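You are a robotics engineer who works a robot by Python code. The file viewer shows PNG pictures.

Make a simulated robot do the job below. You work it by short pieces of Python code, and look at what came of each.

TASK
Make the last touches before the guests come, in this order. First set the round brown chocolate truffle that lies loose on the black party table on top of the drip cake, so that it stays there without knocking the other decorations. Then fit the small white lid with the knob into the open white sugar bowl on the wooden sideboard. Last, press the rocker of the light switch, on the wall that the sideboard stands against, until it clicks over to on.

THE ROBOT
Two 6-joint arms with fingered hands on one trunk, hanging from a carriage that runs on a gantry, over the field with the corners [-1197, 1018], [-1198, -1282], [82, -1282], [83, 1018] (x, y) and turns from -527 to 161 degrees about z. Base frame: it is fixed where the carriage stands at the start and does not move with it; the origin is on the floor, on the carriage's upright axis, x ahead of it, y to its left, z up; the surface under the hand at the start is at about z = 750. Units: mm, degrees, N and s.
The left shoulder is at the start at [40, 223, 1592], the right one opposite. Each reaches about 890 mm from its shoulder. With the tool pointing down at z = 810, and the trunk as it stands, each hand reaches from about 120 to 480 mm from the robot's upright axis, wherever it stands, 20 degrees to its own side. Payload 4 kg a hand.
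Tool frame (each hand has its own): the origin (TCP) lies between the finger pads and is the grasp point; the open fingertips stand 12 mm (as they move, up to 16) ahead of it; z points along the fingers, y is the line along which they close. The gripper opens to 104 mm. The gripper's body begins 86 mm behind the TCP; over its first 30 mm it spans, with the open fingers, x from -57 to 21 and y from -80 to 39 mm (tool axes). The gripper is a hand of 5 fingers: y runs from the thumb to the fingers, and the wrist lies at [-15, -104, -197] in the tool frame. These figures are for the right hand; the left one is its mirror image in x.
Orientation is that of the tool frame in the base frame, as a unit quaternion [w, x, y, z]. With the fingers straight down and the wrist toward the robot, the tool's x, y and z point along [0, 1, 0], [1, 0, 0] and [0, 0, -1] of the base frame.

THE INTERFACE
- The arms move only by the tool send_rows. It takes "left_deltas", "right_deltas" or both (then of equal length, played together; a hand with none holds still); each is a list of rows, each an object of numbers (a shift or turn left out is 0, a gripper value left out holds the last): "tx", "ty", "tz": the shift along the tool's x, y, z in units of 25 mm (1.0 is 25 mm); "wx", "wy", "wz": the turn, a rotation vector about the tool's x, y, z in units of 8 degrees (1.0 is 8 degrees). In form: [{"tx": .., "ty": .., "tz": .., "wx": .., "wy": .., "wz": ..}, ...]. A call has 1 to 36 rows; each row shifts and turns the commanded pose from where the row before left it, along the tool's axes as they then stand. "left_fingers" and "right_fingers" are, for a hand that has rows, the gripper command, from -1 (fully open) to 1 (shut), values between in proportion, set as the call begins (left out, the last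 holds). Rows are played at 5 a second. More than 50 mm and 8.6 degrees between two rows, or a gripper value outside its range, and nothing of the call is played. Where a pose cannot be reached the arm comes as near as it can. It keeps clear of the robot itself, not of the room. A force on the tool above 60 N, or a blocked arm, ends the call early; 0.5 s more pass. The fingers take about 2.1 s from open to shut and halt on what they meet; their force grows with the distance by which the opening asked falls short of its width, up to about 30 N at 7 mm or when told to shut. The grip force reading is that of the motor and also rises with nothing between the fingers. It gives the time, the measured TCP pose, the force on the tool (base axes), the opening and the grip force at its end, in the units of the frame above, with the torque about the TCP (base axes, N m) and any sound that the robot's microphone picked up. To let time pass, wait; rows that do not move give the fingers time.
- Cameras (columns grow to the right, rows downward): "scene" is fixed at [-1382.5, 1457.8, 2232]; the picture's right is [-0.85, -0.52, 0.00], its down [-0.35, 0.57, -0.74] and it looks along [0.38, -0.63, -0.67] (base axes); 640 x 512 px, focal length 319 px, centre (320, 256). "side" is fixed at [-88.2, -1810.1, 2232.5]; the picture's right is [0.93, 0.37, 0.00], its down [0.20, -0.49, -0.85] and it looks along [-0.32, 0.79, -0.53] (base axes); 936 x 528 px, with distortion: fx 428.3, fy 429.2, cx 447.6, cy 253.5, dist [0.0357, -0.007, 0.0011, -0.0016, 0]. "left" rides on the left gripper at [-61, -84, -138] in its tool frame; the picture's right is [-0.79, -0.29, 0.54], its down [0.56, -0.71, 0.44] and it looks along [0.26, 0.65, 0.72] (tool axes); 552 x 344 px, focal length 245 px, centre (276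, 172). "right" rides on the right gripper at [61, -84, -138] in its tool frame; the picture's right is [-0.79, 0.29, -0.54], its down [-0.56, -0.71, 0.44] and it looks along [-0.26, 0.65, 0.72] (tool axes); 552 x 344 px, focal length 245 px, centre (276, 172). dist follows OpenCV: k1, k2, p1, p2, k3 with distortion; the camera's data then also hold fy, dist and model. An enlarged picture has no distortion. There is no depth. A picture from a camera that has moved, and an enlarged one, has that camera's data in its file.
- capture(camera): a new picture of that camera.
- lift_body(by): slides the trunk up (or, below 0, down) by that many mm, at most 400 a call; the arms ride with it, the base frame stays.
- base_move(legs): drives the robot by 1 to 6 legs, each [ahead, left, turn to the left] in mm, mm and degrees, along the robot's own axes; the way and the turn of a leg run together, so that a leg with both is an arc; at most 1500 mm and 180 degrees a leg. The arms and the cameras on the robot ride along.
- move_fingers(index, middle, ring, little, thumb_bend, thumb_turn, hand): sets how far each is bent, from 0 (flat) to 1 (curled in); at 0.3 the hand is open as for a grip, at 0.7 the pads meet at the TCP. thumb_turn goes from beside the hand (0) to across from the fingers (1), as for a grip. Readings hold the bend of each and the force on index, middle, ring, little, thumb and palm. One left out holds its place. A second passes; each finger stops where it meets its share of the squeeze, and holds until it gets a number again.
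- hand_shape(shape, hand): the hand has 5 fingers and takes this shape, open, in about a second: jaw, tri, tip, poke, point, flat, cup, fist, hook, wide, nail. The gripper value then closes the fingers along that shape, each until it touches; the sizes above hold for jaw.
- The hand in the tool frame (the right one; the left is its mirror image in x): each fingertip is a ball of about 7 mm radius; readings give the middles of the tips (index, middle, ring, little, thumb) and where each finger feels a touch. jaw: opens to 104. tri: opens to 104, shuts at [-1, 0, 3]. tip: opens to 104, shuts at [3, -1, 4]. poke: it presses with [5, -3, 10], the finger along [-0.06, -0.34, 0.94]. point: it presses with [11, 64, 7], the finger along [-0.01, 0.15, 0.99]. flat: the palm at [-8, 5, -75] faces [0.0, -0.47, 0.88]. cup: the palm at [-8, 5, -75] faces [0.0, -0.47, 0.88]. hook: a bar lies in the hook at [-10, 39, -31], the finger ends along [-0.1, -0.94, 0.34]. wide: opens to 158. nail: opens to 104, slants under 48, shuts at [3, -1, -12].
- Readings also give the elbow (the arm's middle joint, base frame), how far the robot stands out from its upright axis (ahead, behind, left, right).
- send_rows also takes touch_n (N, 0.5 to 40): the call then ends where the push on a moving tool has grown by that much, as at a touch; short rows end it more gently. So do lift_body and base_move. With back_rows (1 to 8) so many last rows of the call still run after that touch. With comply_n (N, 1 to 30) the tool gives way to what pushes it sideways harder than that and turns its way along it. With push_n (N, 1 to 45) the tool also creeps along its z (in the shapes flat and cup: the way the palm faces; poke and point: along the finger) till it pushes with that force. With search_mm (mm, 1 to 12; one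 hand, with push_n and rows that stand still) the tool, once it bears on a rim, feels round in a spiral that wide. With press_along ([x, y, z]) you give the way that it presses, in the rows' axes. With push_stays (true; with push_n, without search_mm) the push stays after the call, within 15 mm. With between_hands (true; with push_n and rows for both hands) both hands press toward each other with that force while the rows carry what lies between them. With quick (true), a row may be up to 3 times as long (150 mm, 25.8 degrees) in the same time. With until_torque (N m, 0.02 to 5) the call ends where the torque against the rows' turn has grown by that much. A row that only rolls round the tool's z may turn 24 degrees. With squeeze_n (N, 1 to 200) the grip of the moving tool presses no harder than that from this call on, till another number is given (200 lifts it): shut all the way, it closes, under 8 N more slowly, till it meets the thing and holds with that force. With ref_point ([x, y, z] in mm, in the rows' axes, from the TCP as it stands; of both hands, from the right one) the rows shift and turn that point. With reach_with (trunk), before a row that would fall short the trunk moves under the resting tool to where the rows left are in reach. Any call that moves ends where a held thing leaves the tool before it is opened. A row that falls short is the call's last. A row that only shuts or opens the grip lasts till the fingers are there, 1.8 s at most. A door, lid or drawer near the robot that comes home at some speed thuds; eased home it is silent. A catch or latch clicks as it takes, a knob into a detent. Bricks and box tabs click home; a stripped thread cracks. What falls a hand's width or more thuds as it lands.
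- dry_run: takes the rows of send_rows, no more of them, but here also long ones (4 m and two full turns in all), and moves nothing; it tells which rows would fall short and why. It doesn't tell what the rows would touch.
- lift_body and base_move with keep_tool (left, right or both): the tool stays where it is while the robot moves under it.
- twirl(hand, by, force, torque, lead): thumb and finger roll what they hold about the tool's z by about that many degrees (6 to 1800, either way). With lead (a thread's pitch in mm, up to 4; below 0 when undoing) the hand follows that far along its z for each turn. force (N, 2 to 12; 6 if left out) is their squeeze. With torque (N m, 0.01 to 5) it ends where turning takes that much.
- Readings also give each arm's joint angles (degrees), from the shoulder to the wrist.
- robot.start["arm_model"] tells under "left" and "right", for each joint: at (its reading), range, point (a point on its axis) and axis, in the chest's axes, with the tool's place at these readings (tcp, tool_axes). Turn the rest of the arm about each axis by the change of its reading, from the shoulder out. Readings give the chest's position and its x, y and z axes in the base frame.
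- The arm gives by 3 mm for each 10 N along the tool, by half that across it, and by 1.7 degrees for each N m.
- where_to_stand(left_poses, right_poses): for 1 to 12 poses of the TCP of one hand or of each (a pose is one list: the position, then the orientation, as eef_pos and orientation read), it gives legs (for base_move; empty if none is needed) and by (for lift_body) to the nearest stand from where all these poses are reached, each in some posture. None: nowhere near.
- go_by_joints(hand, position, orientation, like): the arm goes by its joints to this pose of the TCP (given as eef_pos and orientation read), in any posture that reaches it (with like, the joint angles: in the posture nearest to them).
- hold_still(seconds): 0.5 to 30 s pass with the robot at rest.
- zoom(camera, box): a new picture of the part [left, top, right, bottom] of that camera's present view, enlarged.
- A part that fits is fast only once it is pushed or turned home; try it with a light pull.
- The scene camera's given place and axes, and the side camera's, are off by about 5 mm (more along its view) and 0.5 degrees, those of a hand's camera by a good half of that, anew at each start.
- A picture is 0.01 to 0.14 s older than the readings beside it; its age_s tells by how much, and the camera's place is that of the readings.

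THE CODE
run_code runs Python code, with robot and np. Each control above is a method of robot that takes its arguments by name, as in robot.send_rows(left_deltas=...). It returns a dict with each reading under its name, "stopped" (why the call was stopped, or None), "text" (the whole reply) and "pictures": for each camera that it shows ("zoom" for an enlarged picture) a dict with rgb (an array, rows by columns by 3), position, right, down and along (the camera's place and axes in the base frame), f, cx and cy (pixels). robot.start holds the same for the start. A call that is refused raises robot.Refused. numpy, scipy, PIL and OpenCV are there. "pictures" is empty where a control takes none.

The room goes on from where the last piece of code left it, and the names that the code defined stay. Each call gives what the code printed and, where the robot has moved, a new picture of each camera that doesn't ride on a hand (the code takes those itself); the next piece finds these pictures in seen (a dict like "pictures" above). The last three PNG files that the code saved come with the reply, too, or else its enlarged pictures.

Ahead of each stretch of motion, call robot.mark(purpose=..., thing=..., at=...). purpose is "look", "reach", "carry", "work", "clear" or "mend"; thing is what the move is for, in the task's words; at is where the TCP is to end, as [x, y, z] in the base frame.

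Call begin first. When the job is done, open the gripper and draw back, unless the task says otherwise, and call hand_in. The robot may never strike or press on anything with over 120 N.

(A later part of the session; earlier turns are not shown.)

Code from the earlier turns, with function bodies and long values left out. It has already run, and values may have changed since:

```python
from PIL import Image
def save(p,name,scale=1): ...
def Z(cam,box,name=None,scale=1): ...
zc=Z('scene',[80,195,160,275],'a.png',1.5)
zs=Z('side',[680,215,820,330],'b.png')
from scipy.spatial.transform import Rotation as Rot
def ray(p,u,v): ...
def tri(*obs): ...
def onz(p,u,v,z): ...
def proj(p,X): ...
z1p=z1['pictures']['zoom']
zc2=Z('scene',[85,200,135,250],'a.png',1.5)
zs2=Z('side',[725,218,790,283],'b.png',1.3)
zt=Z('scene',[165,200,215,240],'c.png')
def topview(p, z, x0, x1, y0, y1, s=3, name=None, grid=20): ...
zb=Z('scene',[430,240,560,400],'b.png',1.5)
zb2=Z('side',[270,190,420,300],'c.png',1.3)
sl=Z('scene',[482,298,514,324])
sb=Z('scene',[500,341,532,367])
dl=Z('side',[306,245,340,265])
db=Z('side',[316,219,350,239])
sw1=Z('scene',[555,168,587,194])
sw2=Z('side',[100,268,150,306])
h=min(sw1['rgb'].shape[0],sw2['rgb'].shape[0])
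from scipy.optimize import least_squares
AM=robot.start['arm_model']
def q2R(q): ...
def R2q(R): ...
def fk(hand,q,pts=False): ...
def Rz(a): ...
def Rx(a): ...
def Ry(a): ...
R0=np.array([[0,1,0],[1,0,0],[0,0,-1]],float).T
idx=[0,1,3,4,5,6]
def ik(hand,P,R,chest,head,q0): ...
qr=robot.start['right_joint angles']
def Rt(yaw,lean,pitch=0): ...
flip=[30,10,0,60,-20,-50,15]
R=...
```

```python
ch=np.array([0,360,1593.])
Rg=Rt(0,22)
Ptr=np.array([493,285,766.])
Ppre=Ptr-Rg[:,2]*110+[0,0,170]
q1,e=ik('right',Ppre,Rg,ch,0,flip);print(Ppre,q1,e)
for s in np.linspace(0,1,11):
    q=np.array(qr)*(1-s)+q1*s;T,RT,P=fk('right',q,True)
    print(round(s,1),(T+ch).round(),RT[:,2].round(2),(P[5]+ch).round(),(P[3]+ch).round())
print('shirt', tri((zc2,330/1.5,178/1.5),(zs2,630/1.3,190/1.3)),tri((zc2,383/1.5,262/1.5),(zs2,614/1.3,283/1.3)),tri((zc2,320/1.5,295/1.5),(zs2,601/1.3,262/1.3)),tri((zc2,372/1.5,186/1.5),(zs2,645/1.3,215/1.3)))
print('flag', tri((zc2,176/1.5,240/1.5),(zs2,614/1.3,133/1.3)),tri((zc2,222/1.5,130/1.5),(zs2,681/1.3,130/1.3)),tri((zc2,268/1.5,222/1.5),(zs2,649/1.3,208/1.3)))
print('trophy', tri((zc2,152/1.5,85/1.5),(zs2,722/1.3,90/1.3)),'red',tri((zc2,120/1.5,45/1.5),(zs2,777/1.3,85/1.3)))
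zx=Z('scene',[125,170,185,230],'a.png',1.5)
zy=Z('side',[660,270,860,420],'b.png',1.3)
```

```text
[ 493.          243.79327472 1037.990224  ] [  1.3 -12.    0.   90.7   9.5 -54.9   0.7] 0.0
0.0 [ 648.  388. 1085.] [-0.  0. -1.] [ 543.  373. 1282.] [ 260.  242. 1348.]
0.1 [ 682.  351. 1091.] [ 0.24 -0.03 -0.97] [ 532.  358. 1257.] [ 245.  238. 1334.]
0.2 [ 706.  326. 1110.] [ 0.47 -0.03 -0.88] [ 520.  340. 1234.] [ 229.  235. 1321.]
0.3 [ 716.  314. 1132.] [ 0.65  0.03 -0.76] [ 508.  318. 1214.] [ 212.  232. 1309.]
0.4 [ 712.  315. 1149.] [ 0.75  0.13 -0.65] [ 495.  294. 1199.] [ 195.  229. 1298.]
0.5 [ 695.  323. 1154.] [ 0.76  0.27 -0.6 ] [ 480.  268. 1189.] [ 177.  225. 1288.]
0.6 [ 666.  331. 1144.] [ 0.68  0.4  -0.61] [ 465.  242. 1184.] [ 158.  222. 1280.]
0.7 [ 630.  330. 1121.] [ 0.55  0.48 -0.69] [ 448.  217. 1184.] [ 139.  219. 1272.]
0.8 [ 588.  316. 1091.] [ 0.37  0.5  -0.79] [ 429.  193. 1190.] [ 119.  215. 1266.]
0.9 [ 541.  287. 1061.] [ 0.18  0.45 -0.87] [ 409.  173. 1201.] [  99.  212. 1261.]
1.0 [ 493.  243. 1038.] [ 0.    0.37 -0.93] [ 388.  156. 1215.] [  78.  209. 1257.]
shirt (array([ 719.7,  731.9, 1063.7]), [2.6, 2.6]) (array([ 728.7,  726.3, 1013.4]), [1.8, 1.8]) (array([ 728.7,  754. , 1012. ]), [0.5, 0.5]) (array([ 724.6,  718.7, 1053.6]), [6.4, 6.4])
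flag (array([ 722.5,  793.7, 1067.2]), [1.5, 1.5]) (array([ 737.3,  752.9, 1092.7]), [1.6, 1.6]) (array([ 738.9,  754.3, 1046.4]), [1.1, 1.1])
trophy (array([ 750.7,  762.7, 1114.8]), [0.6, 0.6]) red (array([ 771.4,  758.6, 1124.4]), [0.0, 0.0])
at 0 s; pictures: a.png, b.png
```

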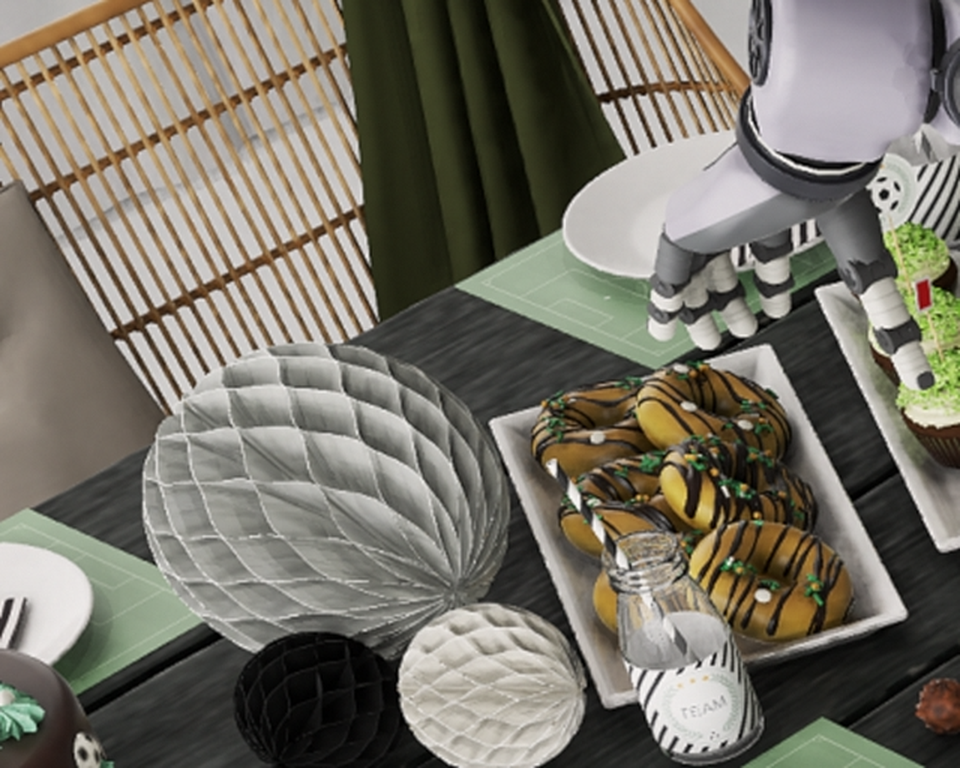

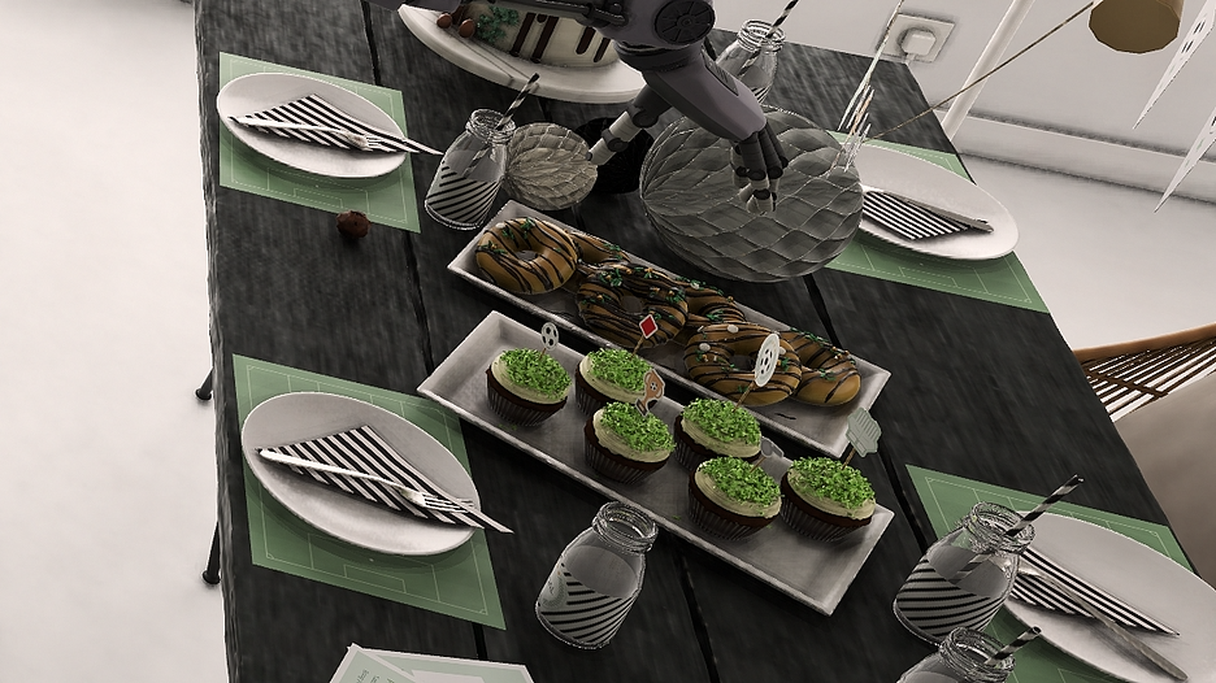

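```python
Rp=R['pictures']['right'] if isinstance(R,dict) else robot.start['pictures']['right']
Rp=robot.start['pictures']['right']
print('football',tri((Rp,415,43),(z1p,360,38)))
print('straw top',tri((zs,437,326),(zx,553/1.5,464/1.5)))
print('tray corner',tri((zy,447/1.3,265/1.3),(zt,299,231)),'cupcake tray',tri((zy,492/1.3,311/1.3),(zt,332,166)))
print('mat front corner',onz(zt,451,452,748))
```

```text
football (array([ 733.1,   30. , 1193.2]), [1.5, 1.5])
straw top (array([631.4, 384.7, 937.8]), [1.2, 1.2])
tray corner (array([576.8, 238.1, 764.6]), [2.3, 2.3]) cupcake tray (array([614.4, 177.4, 762.6]), [1.1, 1.1])
mat front corner [347.7 332.1 748. ]
at 0 s; pictures: none, as the robot has not moved
```

```python
g1=Z('scene',[0,60,240,200],'a.png',2)
g2=Z('side',[760,30,936,330],'b.png',1.5)
g3=Z('side',[770,235,900,325],'c.png',1.3)
```

```text
at 0 s; pictures: a.png, b.png, c.png
```

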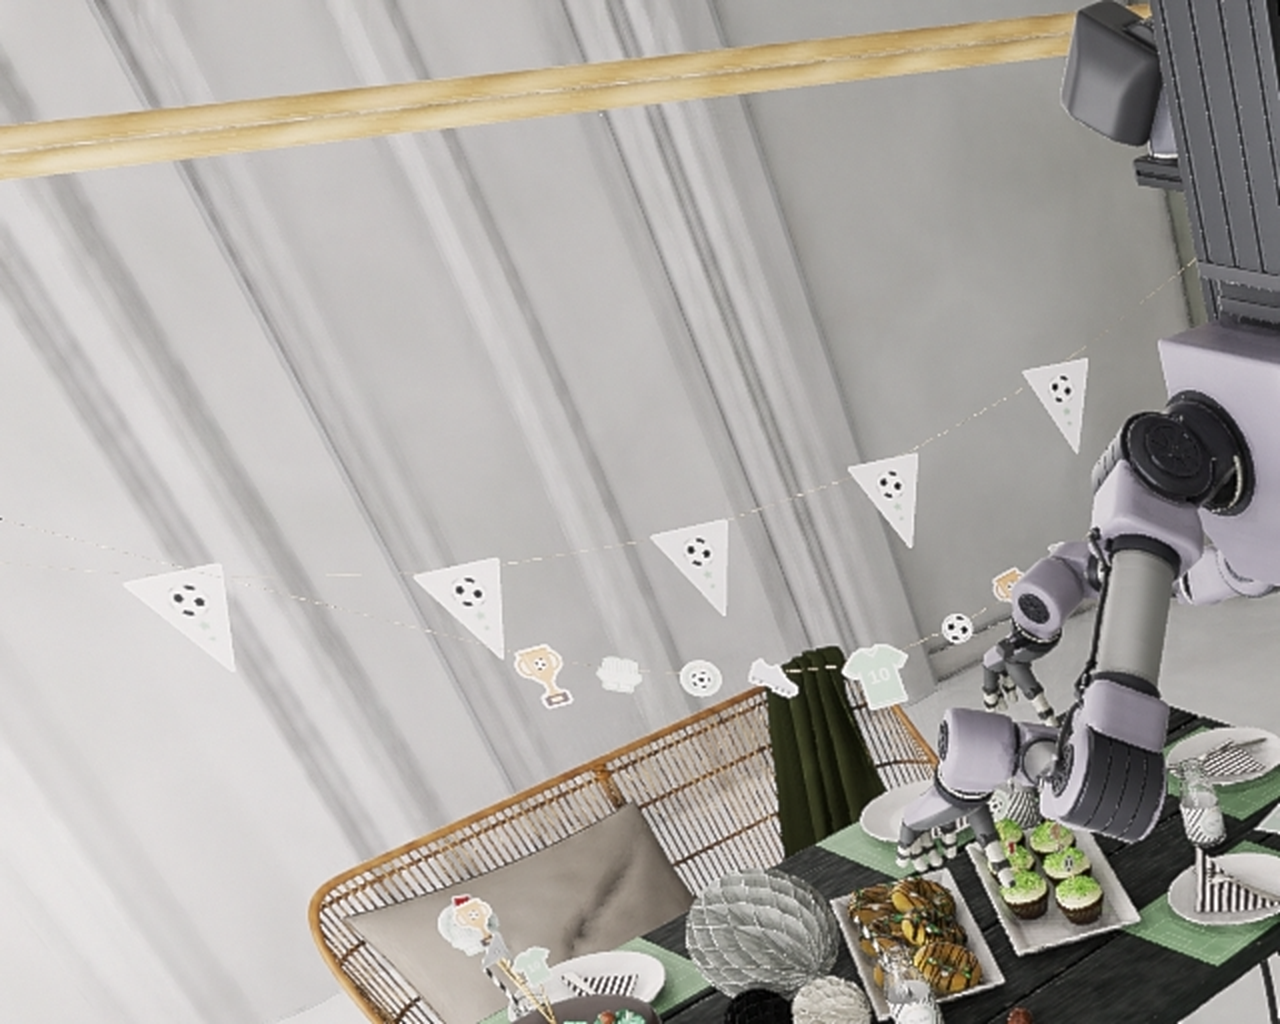

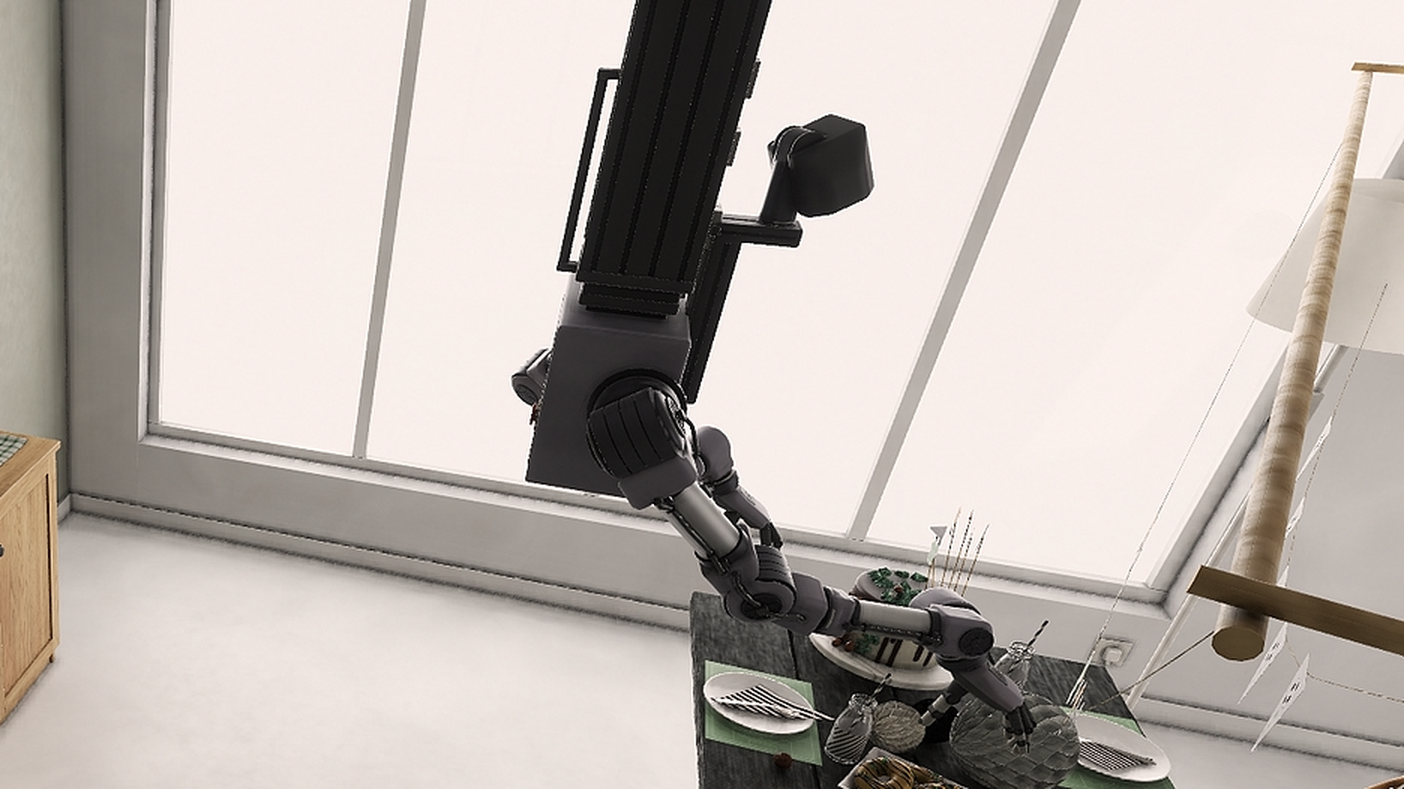

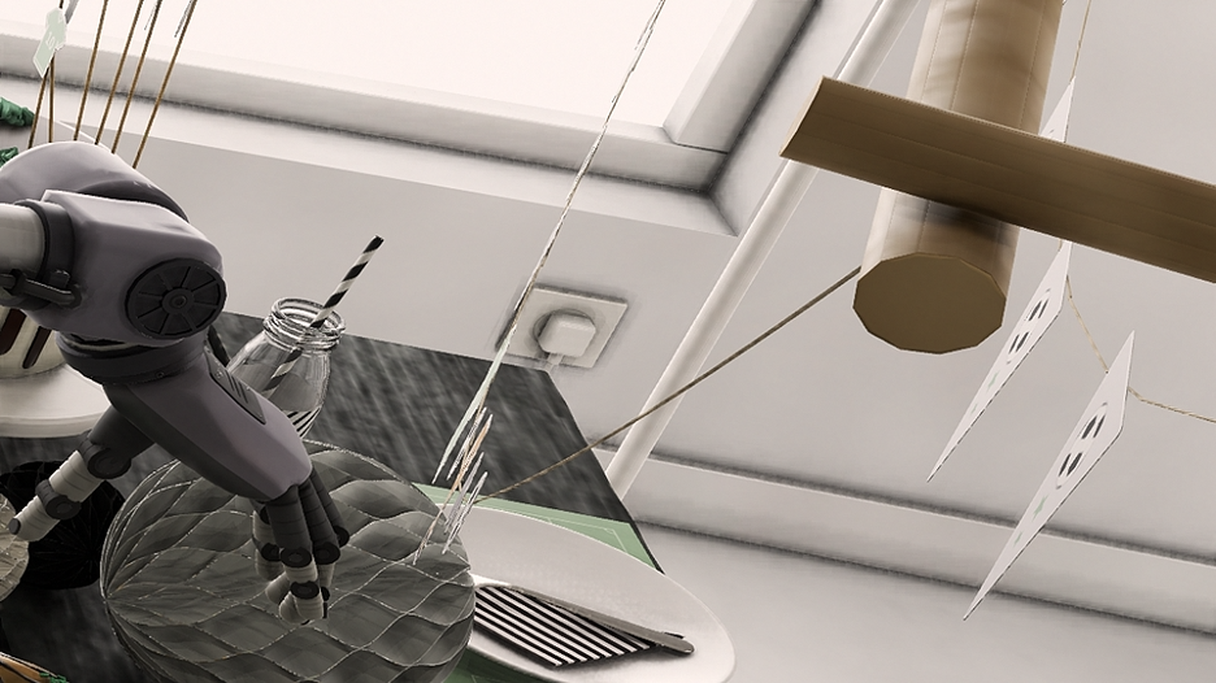

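```python
def onx(p,u,v,x):
    o,d=ray(p,u,v);return (o+d*(x-o[0])/d[0]).round(1)
for n,(u,v) in dict(far=(0,520),s1=(300,597),troph=(540,665),trophbot=(556,708),flow=(620,675),ball=(701,679),shoe=(775,678),shirt=(878,675),shirtbot=(885,708),foot=(957,628),tr2=(1008,585)).items():
    X=onx(g1,u/2,v/2,735);print(n,X,(proj(g3,X)*1.3).round(),(proj(g2,X)*1.5).round())
```

```text
far [ 735.   944.1 1642.8] [ 344. -882.] [1034.  232.]
s1 [ 735.   758.7 1503.3] [ 327. -594.] [1029.  332.]
troph [ 735.   572.4 1354.1] [ 304. -271.] [1020.  444.]
trophbot [ 735.   577.5 1302.8] [ 268. -200.] [1008.  468.]
flow [ 735.   493.1 1309.4] [ 306. -154.] [1021.  485.]
ball [ 735.   402.9 1267.1] [314. -28.] [1024.  528.]
shoe [ 735.   311.3 1230.8] [328.  96.] [1029.  571.]
shirt [ 735.   170.5 1177.3] [353. 298.] [1037.  642.]
shirtbot [ 735.   177.  1131.2] [315. 359.] [1024.  663.]
foot [ 735.    29.5 1190.6] [434. 419.] [1066.  683.]
tr2 [ 735.   -72.7 1216.4] [516. 491.] [1094.  709.]
at 0 s; pictures: none, as the robot has not moved
```

```python
curve=np.array([[1340,145],[1250,330],[1200,430],[1140,548],[1105,625],[1085,668],[1068,705]])/1.5
def dcurve(uv,c):
    best=1e9
    for a,b in zip(c[:-1],c[1:]):
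        t=np.clip((uv-a)@(b-a)/((b-a)@(b-a)),0,1);best=min(best,np.linalg.norm(a+t*(b-a)-uv))
    return best
for n,(u,v) in dict(far=(0,520),s1=(300,597),troph=(540,665),trophbot=(556,708),flow=(620,675),ball=(701,679),shoe=(775,678),shirt=(878,675),shirtbot=(885,708)).items():
    xs=np.arange(600,1300,2);ds=[dcurve(proj(g2,onx(g1,u/2,v/2,x)),curve) for x in xs]
    x=xs[np.argmin(ds)];X=onx(g1,u/2,v/2,x);print(n,X,round(min(ds),1),(proj(g3,X)*1.3).round(),proj(Rp,X).round())
print('shirt bottom corner', tri((g1,905/2,700/2),(Rp,261,31)), tri((g1,868/2,710/2),(Rp,261,31)))
print('trophy2',tri((g1,1008/2,585/2),(Rp,552,115)))
```

```text
far [1092.   857.5 1543.5] 0.0 [ 982. -633.] [1064. 2831.]
s1 [1014.   666.6 1407.3] 0.2 [ 836. -339.] [ -5631. -18785.]
troph [ 938.   487.5 1270. ] 0.5 [678. -35.] [ -146. -1020.]
trophbot [ 942.   491.5 1211.9] 0.3 [639.  47.] [ -78. -637.]
flow [ 908.   414.3 1234. ] 0.4 [630.  65.] [  -8. -642.]
ball [ 876.   332.6 1202.9] 0.2 [585. 166.] [  96. -390.]
shoe [ 844.   252.3 1179.2] 0.1 [543. 260.] [ 174. -222.]
shirt [ 796.   133.4 1146.9] 0.2 [478. 403.] [265. -29.]
shirtbot [ 800.   137.7 1097.4] 0.1 [445. 471.] [236.  21.]
shirt bottom corner (array([ 786.5,  112.9, 1107.4]), [4.5, 4.5]) (array([ 871.1,  121.9, 1070.2]), [1.3, 1.3])
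trophy2 (array([ 733.8,  -68.5, 1218.6]), [2.9, 2.9])
at 0 s; pictures: none, as the robot has not moved
```

```python
robot.mark(purpose='reach',thing='round brown chocolate truffle',at=[493,285,768])
r=robot.base_move(legs=[[0,370,0]])
print(r['text'])
Lc=robot.capture(camera='left')['pictures']['left'];save(Lc,'l.png',2)
u,v=proj(Lc,[720,745,960]);print(u,v)
lc=Z('left',[int(u-80),int(max(0,v-70)),int(u+80),int(max(0,v-70)+120)],'a.png',2)
Rc=robot.capture(camera='right')['pictures']['right'];save(Rc,'r.png',2)
```

```text
clock: 2.4
left_eef_pos: [314.5, 752.0, 1131.0]
left_orientation: [0.0, 0.706, 0.708, 0.0]
left_ft_force: [0.6, -0.1, -1.1]
left_ft_torque: [0.01, 0.0, -0.02]
left_width: 103.8
left_gripper_force: 0.0
left_shape: jaw
left_bend: [0.3, 0.3, 0.3, 0.3, 0.3, 0.98]
left_finger forces: [0.1, 0.0, 0.1, 0.1, 0.0, 0.1]
left_fingertips: [[-10.7, 57.8, 3.1], [9.4, 58.9, 4.1], [31.2, 59.1, -0.2], [55.0, 54.4, -17.6], [-0.3, -59.0, 2.7]]
left_joint angles: [-41.3, 47.2, 0.0, 127.1, 12.0, -45.7, 38.1]
left_elbow: [-93.9, 835.4, 1395.6]
right_eef_pos: [648.0, 389.2, 1084.6]
right_orientation: [0.002, 0.707, 0.707, -0.001]
right_ft_force: [0.3, -0.6, -0.3]
right_ft_torque: [0.0, -0.04, 0.01]
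right_width: 103.9
right_gripper_force: 0.1
right_shape: jaw
right_bend: [0.3, 0.3, 0.3, 0.3, 0.3, 0.98]
right_finger forces: [0.0, 0.0, 0.0, 0.0, 0.0, 0.1]
right_fingertips: [[11.2, 57.5, 3.6], [-10.5, 59.4, 4.1], [-30.3, 58.6, -0.4], [-55.2, 55.2, -18.0], [-0.3, -58.3, 1.7]]
right_joint angles: [36.6, -17.7, 0.0, 47.1, 156.2, 49.2, -164.1]
right_elbow: [258.0, 244.7, 1345.2]
trunk travel left (down, up): [-765.0, 35.0]
robot x, y, heading: [-1.0, 358.2, 0.1]
stands out: [723.0, 166.0, 556.0, 293.0]
chest position: [0.9, 360.8, 1591.7]
chest axes: [[1.0, 0.0015, 0.0], [-0.0015, 1.0, -0.0003], [0.0, 0.0003, 1.0]]
268.07298513618304 91.75471417629363
at 2 s; pictures: scene, side, l.png, a.png, r.png
```

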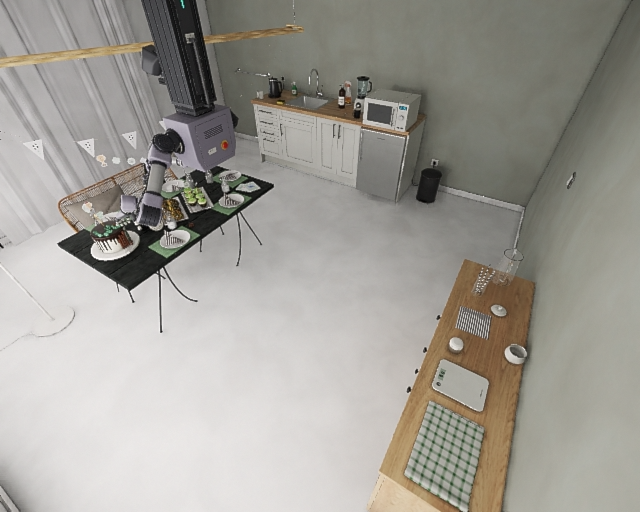

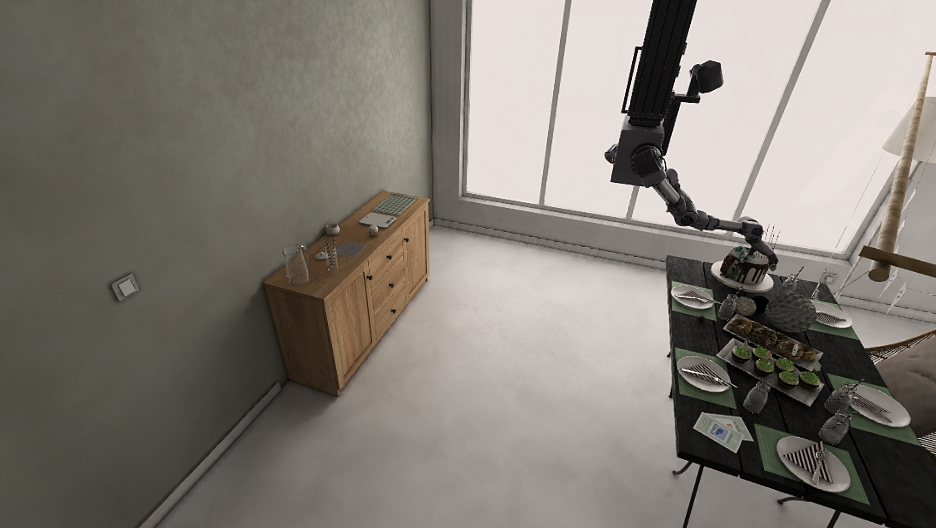

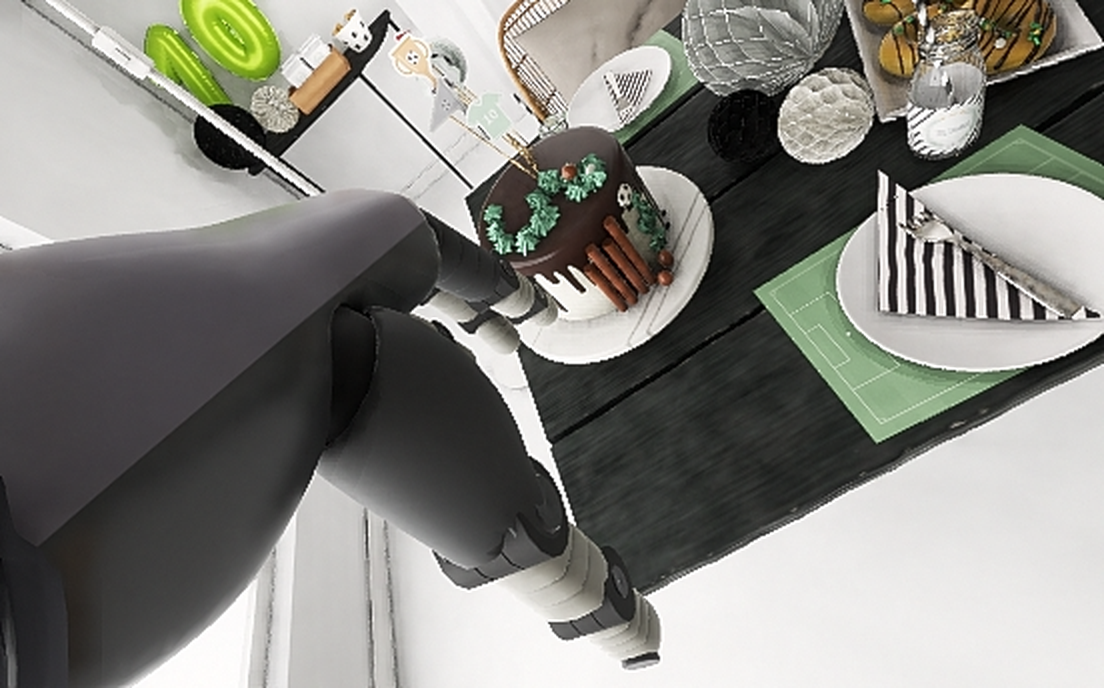

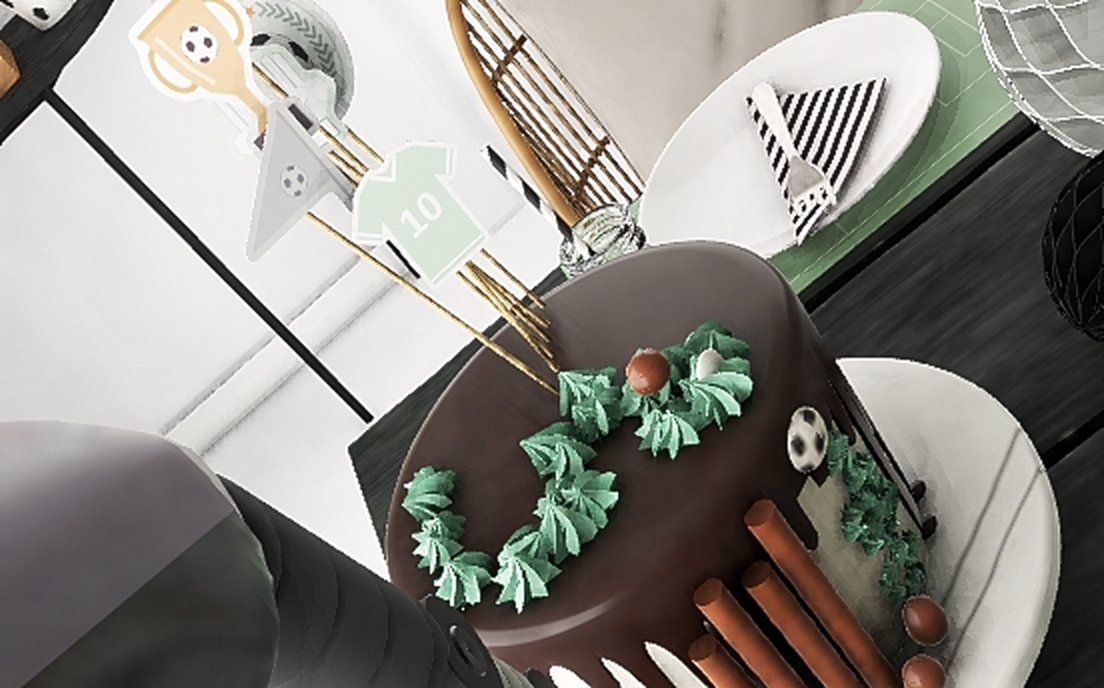

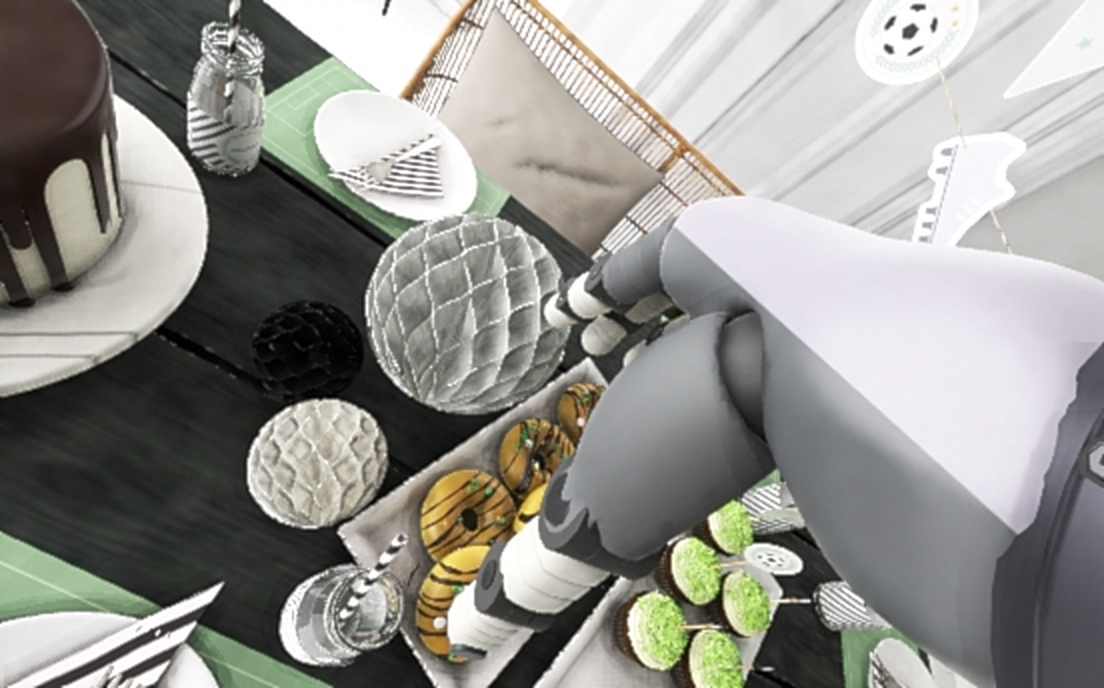

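```python
print('ball',tri((Rc,456,14),(g1,701/2,679/2)),'shoe',tri((Rc,483,93),(g1,775/2,678/2)))
print('top ball',tri((lc,647/2,372/2),(zs2,487/1.3,380/1.3)),tri((lc,647/2,372/2),(zs2,487/1.3,380/1.3),(zc2,539/1.5,382/1.5)))
a=topview(lc,935,600,900,600,900,2.5,'a.png')
ch=np.array(r['chest position'])
Rg=Rt(0,22)
Ppre=np.array([480,250,1040.])
q1,e=ik('right',Ppre,Rg,ch,0,flip);print(q1,e)
for z,cz in [(900,1452),(768,1452),(768,1432),(1010,1432)]:
    print(z,cz,ik('right',[493,285,z],Rg,np.array([0,361,cz]),0,q1))
for cy in (680,720,760,800):
    print(cy,ik('right',[757,698,955],Rg,np.array([80,cy,1432]),0,q1),ik('right',[757,670,1030],Rg,np.array([80,cy,1432]),0,q1))
```

```text
ball (array([ 851.4,  345.2, 1214. ]), [0.3, 0.3]) shoe (array([ 821.7,  270.9, 1192.9]), [6.0, 6.0])
top ball (array([688.8, 706.1, 960.7]), [3.9, 3.9]) (array([688.7, 707.8, 957.5]), [6.6, 1.7, 5.0])
[ -1.  -13.4   0.   93.6   8.4 -55.7   0.2] 0.0
900 1452 (array([  1.5, -18. ,   0. ,  89.1,   3.6, -53.5,   0.6]), 0.0)
768 1452 (array([  9.8, -12.2,   0. ,  55.1,  14.4, -27.8,  -5.1]), 0.0)
768 1432 (array([  7.4, -13. ,   0. ,  61.9,  11.7, -32.2,  -3.1]), 0.0)
1010 1432 (array([  4.6, -23. ,   0. , 108.9,  -0.9, -76.5,   1.2]), 9.4)
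680 (array([ 39. , -21.2,   0. ,  43.4,  -5.5, -43.5,  17.6]), 0.0) (array([ 36.8, -21. ,   0. ,  62.3,  -4.2, -60.1,  14.9]), 0.0)
720 (array([ 36.9, -17.7,   0. ,  49.5,  -0.4, -47.4,  13.3]), 0.0) (array([ 35.8, -17. ,   0. ,  66.2,   0.5, -63. ,  12.5]), 0.0)
760 (array([ 35.6, -13.9,   0. ,  53.8,   4.5, -50.5,   9.9]), 0.0) (array([ 35.2, -12.5,   0. ,  69. ,   5.4, -65.3,  10.6]), 0.0)
800 (array([ 34.8,  -9.9,   0. ,  56.7,   9.5, -53. ,   7.2]), 0.0) (array([ 34.9,  -7.8,   0. ,  70.8,  10.4, -67.1,   9. ]), 0.0)
at 2 s; pictures: a.png
```

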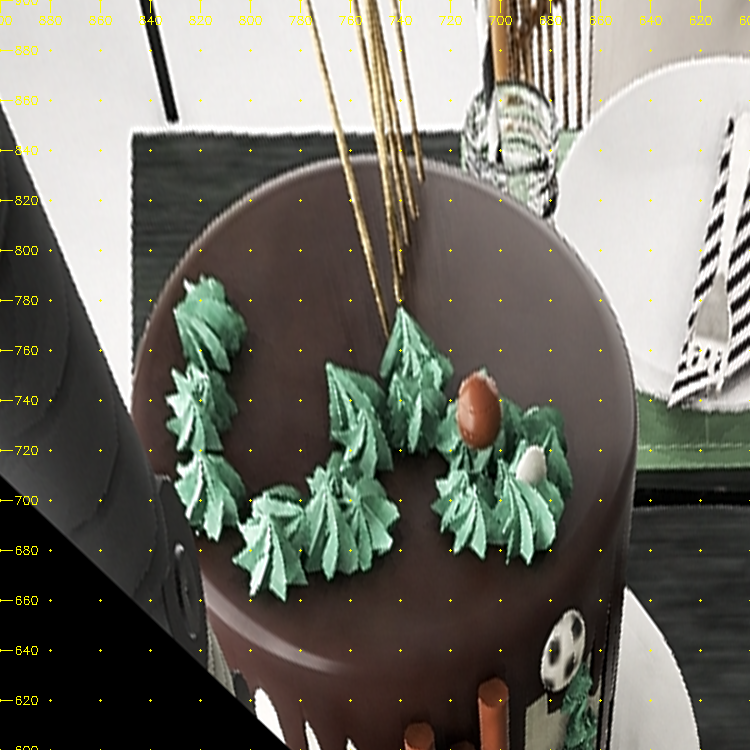

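```python
def st(r,h='right'):
    keys=['stopped','clock']+[h+'_'+k for k in ['eef_pos','orientation','ft_force','ft_torque','width','gripper_force','shape','bend','finger forces','fingertips','joint angles']]+['robot x, y, heading','chest position']
    for k in keys:
        if k in r: print(k,r[k])
    extra=[k for k in r if k not in robot.start and k not in ('pictures',)]
    for k in extra: print('+',k,r[k])
Ppre=np.array([490,248,1045.])
r=robot.go_by_joints(hand='right',position=Ppre.tolist(),orientation=R2q(Rg),like=q1.tolist())
st(r)
if r['stopped'] is None and np.linalg.norm(np.array(r['right_eef_pos'])-Ppre)<10:
    r=robot.hand_shape(shape='tri',hand='right')
    r=robot.lift_body(by=-165)
    print(r['text'])
Rc=robot.capture(camera='right')['pictures']['right'];save(Rc,'r.png',2)
print(proj(Rc,[493,285,765]))
```

```text
Traceback (most recent call last):
  File "code15", line 9, in <module>
    r=robot.go_by_joints(hand='right',position=Ppre.tolist(),orientation=R2q(Rg),like=q1.tolist())
Refused: it found no way there; nothing moved
at 2 s; pictures: scene, side
```

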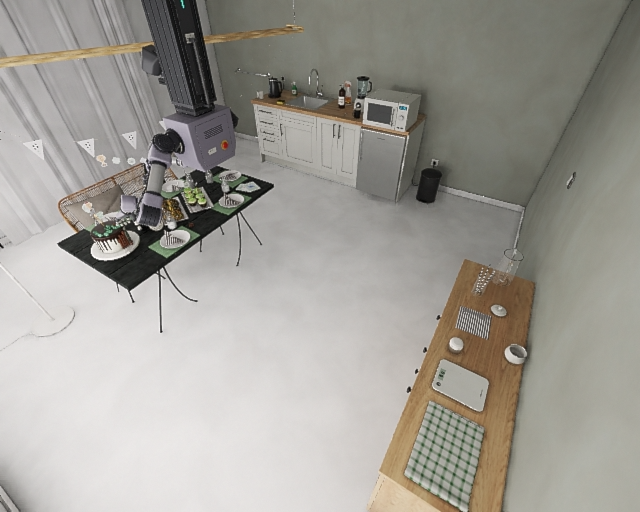

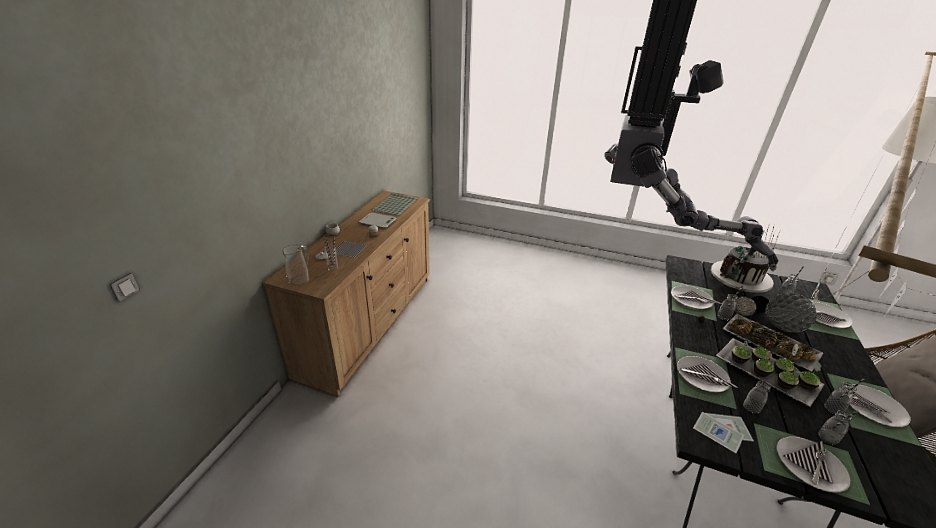

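```python
cur=r
def pose(r,h): return np.array(r[h+'_eef_pos'],float),q2R(np.array(r[h+'_orientation'])/np.linalg.norm(r[h+'_orientation']))
def delta(P0,R0_,P1,R1):
    t=R0_.T@(np.array(P1)-P0)/25;w=np.degrees(Rot.from_matrix(R0_.T@R1).as_rotvec())/8
    return dict(tx=float(t[0]),ty=float(t[1]),tz=float(t[2]),wx=float(w[0]),wy=float(w[1]),wz=float(w[2]))
P,Rr=pose(cur,'right')
for T,RR in [([490,248,1045],Rg),([490,150,1045],Rg),([490,248,1045],Rt(0,0)),([560,248,1045],Rg)]:
    d=robot.dry_run(right_deltas=[delta(P,Rr,T,RR)])
    print(T,d['text'],'\n')
w=robot.where_to_stand(right_poses=[[493,285,768]+R2q(Rg),[493,260,880]+R2q(Rg)]);print(w['text'])
w=robot.where_to_stand(right_poses=[[493,285,768]+R2q(Rg),[757,698,960]+R2q(Rg),[740,660,1020]+R2q(Rg)]);print(w['text'])
```

```text
[490, 248, 1045] right hand would fall short: row 1 (row 1: the arm would meet the robot's body; short by 205.0 mm and 21.0 degrees; the last pose is in reach with the trunk moved by -100.0 mm; with reach_with the robot looks for a place from which the rows are in reach)
right fingertips at the last pose, as now bent (base frame): [[547.0, 259.0, 1046.0], [548.0, 240.0, 1037.0], [548.0, 219.0, 1033.0], [544.0, 190.0, 1040.0], [430.0, 249.0, 1043.0]] 

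[490, 150, 1045] right hand would fall short: row 1 (row 1: joint 4, 6 at its end (1 is at the shoulder); short by 250.0 mm and 20.0 degrees; another posture of the arm reaches the last pose; with reach_with the robot looks for a place from which the rows are in reach)
right fingertips at the last pose, as now bent (base frame): [[547.0, 161.0, 1045.0], [548.0, 142.0, 1037.0], [548.0, 121.0, 1032.0], [545.0, 92.0, 1040.0], [430.0, 151.0, 1042.0]] 

[490, 248, 1045] right hand would fall short: row 1 (row 1: the arm would meet the robot's body; short by 210.0 mm and 0.0 degrees; no clear posture reaches the last pose from here; it does with the tool turned by [21.0, 21.0, 0.0] degrees about the base axes; with reach_with the robot looks for a place from which the rows are in reach)
right fingertips at the last pose, as now bent (base frame): [[547.0, 259.0, 1041.0], [548.0, 238.0, 1040.0], [548.0, 217.0, 1044.0], [544.0, 193.0, 1062.0], [430.0, 248.0, 1043.0]] 

[560, 248, 1045] right hand would fall short: row 1 (row 1: joint 4 at its end (1 is at the shoulder); short by 140.0 mm and 19.0 degrees; another posture of the arm reaches the last pose; with reach_with the robot looks for a place from which the rows are in reach)
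right fingertips at the last pose, as now bent (base frame): [[617.0, 259.0, 1046.0], [618.0, 240.0, 1037.0], [618.0, 219.0, 1033.0], [614.0, 190.0, 1040.0], [500.0, 249.0, 1043.0]] 

legs: []
by: -400.0
legs: [[79.8, 150.5, 0.0], [0.0, 0.0, 30.0]]
by: -300.0
at 2 s; pictures: scene, side
```

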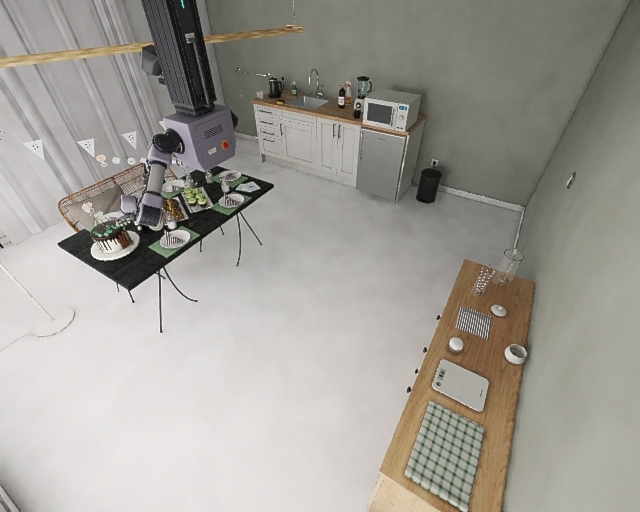

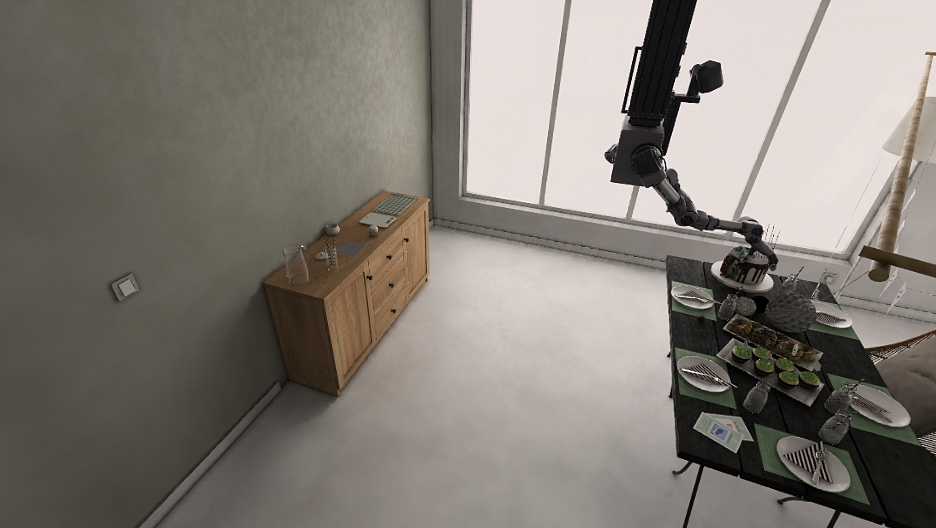

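```python
ch=np.array([0,520,1592.])
q1,e=ik('right',Ppre,Rg,ch,0,flip);print(q1,e)
for s in np.linspace(0,1,11):
    q=np.array(qr)*(1-s)+q1*s;T,RT,Pp=fk('right',q,True)
    print(round(s,1),q.round(),(T+ch).round(),RT[:,2].round(2))
for z,cz in [(880,1427),(768,1427),(1010,1427)]:
    print(z,cz,ik('right',[493,285,z],Rg,np.array([0,520,cz]),0,q1))
# same poses relative to the present chest
for T in ([490,88,1045],[493,125,933],[493,125,1170],[677,361-130,955+165]):
    d=robot.dry_run(right_deltas=[delta(P,Rr,T,Rg)]);print(T,d['text'].split('\n')[0])
```

```text
[  0.6  12.6   0.   92.8  33.3 -55.8   2.1] 0.0
0.0 [  37.  -18.    0.   47.  156.   49. -164.] [ 648.  548. 1084.] [-0.  0. -1.]
0.1 [  33.  -15.    0.   52.  144.   39. -147.] [ 686.  485. 1085.] [ 0.24 -0.03 -0.97]
0.2 [  29.  -12.    0.   56.  132.   28. -131.] [ 712.  433. 1100.] [ 0.47 -0.04 -0.88]
0.3 [  26.   -9.    0.   61.  119.   18. -114.] [ 723.  397. 1120.] [ 0.65 -0.   -0.76]
0.4 [ 22.  -6.   0.  65. 107.   7. -98.] [ 719.  376. 1136.] [ 0.75  0.09 -0.65]
0.5 [ 19.  -3.   0.  70.  95.  -3. -81.] [ 702.  366. 1142.] [ 0.77  0.23 -0.59]
0.6 [ 15.   0.   0.  75.  82. -14. -64.] [ 673.  360. 1135.] [ 0.71  0.36 -0.6 ]
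0.7 [ 11.   4.   0.  79.  70. -24. -48.] [ 635.  350. 1115.] [ 0.57  0.46 -0.68]
0.8 [  8.   7.   0.  84.  58. -35. -31.] [ 590.  329. 1089.] [ 0.39  0.49 -0.78]
0.9 [  4.  10.   0.  88.  46. -45. -15.] [ 541.  294. 1063.] [ 0.19  0.45 -0.87]
1.0 [  1.  13.   0.  93.  33. -56.   2.] [ 491.  248. 1046.] [ 0.    0.37 -0.93]
880 1427 (array([  1. ,   6.7,   0. ,  93.4,  27.3, -56.9,   2.4]), 0.0)
768 1427 (array([  6.9,   5.4,   0. ,  66.8,  36. , -39.4, -12.6]), 0.0)
1010 1427 (array([  3. ,   9.4,   0. , 114.1,  25.6, -77.1,  13.7]), 0.0)
[490, 88, 1045] right hand would fall short: row 1 (row 1: joint 4, 6 at its end (1 is at the shoulder); short by 296.0 mm and 20.0 degrees; another posture of the arm reaches the last pose; with reach_with the robot looks for a place from which the rows are in reach)
[493, 125, 933] right hand would fall short: row 1 (row 1: joint 4 at its end (1 is at the shoulder); short by 294.0 mm and 20.0 degrees; another posture of the arm reaches the last pose; with reach_with the robot looks for a place from which the rows are in reach)
[493, 125, 1170] right hand would fall short: row 1 (row 1: the arm would meet the robot's body; short by 279.0 mm and 20.0 degrees; another posture of the arm reaches the last pose; with reach_with the robot looks for a place from which the rows are in reach)
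[677, 231, 1120] right hand would fall short: row 1 (row 1: joint 4 at its end (1 is at the shoulder); short by 140.0 mm and 20.0 degrees; another posture of the arm reaches the last pose; with reach_with the robot looks for a place from which the rows are in reach)
at 2 s; pictures: scene, side
```

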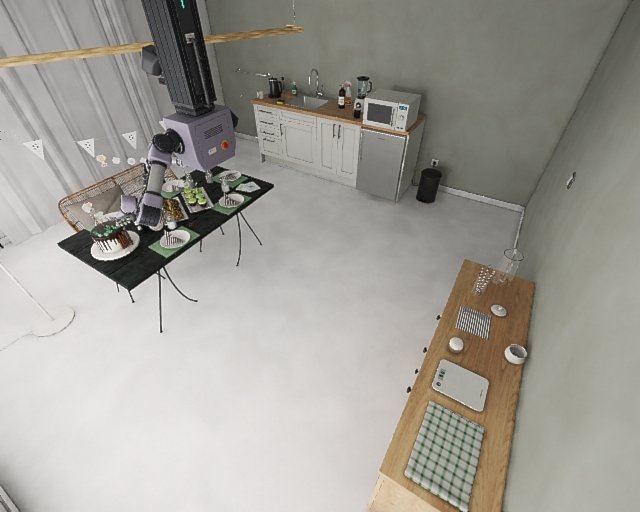

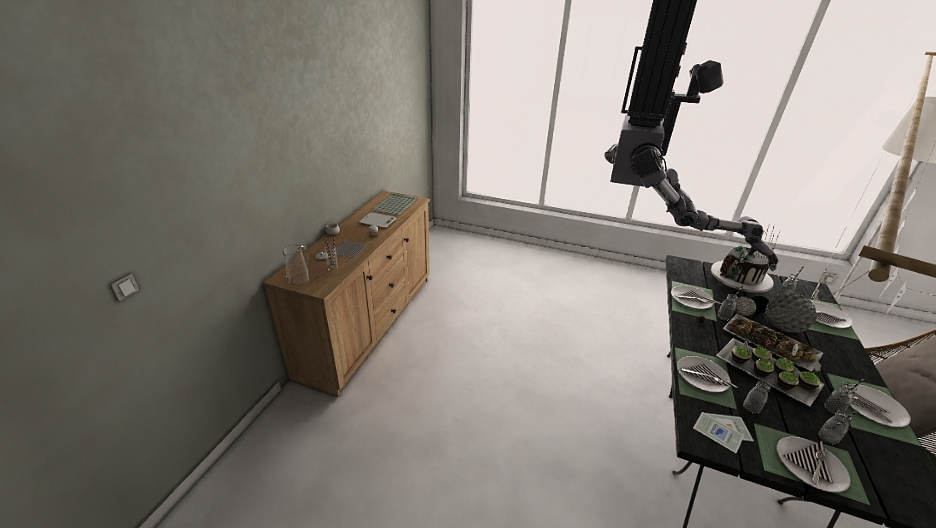

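```python
r=robot.base_move(legs=[[0,160,0]]);st(r)
Rc1=robot.capture(camera='right')['pictures']['right'];save(Rc1,'r.png',2)
u,v=proj(Rc1,[735,730,945]);print(u,v)
rc1=Z('right',[0,0,200,150],'a.png',2)
Lc1=robot.capture(camera='left')['pictures']['left']
u,v=proj(Lc1,[725,745,960]);print(u,v)
lc1=Z('left',[int(u-80),int(max(0,v-60)),int(u+80),int(max(0,v-60)+110)],'b.png',2)
```

```text
stopped None
clock 4.0
right_eef_pos [647.7, 550.8, 1084.1]
right_orientation [0.0, 0.706, 0.708, 0.0]
right_ft_force [-0.3, 0.3, 0.0]
right_ft_torque [-0.02, 0.0, 0.02]
right_width 103.9
right_gripper_force 0.2
right_shape jaw
right_bend [0.3, 0.3, 0.3, 0.3, 0.3, 0.98]
right_finger forces [0.0, 0.1, 0.0, 0.1, 0.1, 0.0]
right_fingertips [[11.2, 57.5, 3.6], [-10.5, 59.4, 4.1], [-30.3, 58.6, -0.4], [-55.2, 55.2, -18.0], [-0.3, -58.3, 1.7]]
right_joint angles [36.6, -17.7, 0.0, 47.1, 156.3, 49.2, -164.1]
robot x, y, heading [-0.1, 520.7, 0.1]
chest position [-0.5, 521.3, 1592.7]
107.14488809723949 112.18156589722027
328.5408023690203 40.15203522415456
at 4 s; pictures: scene, side, r.png, a.png, b.png
```

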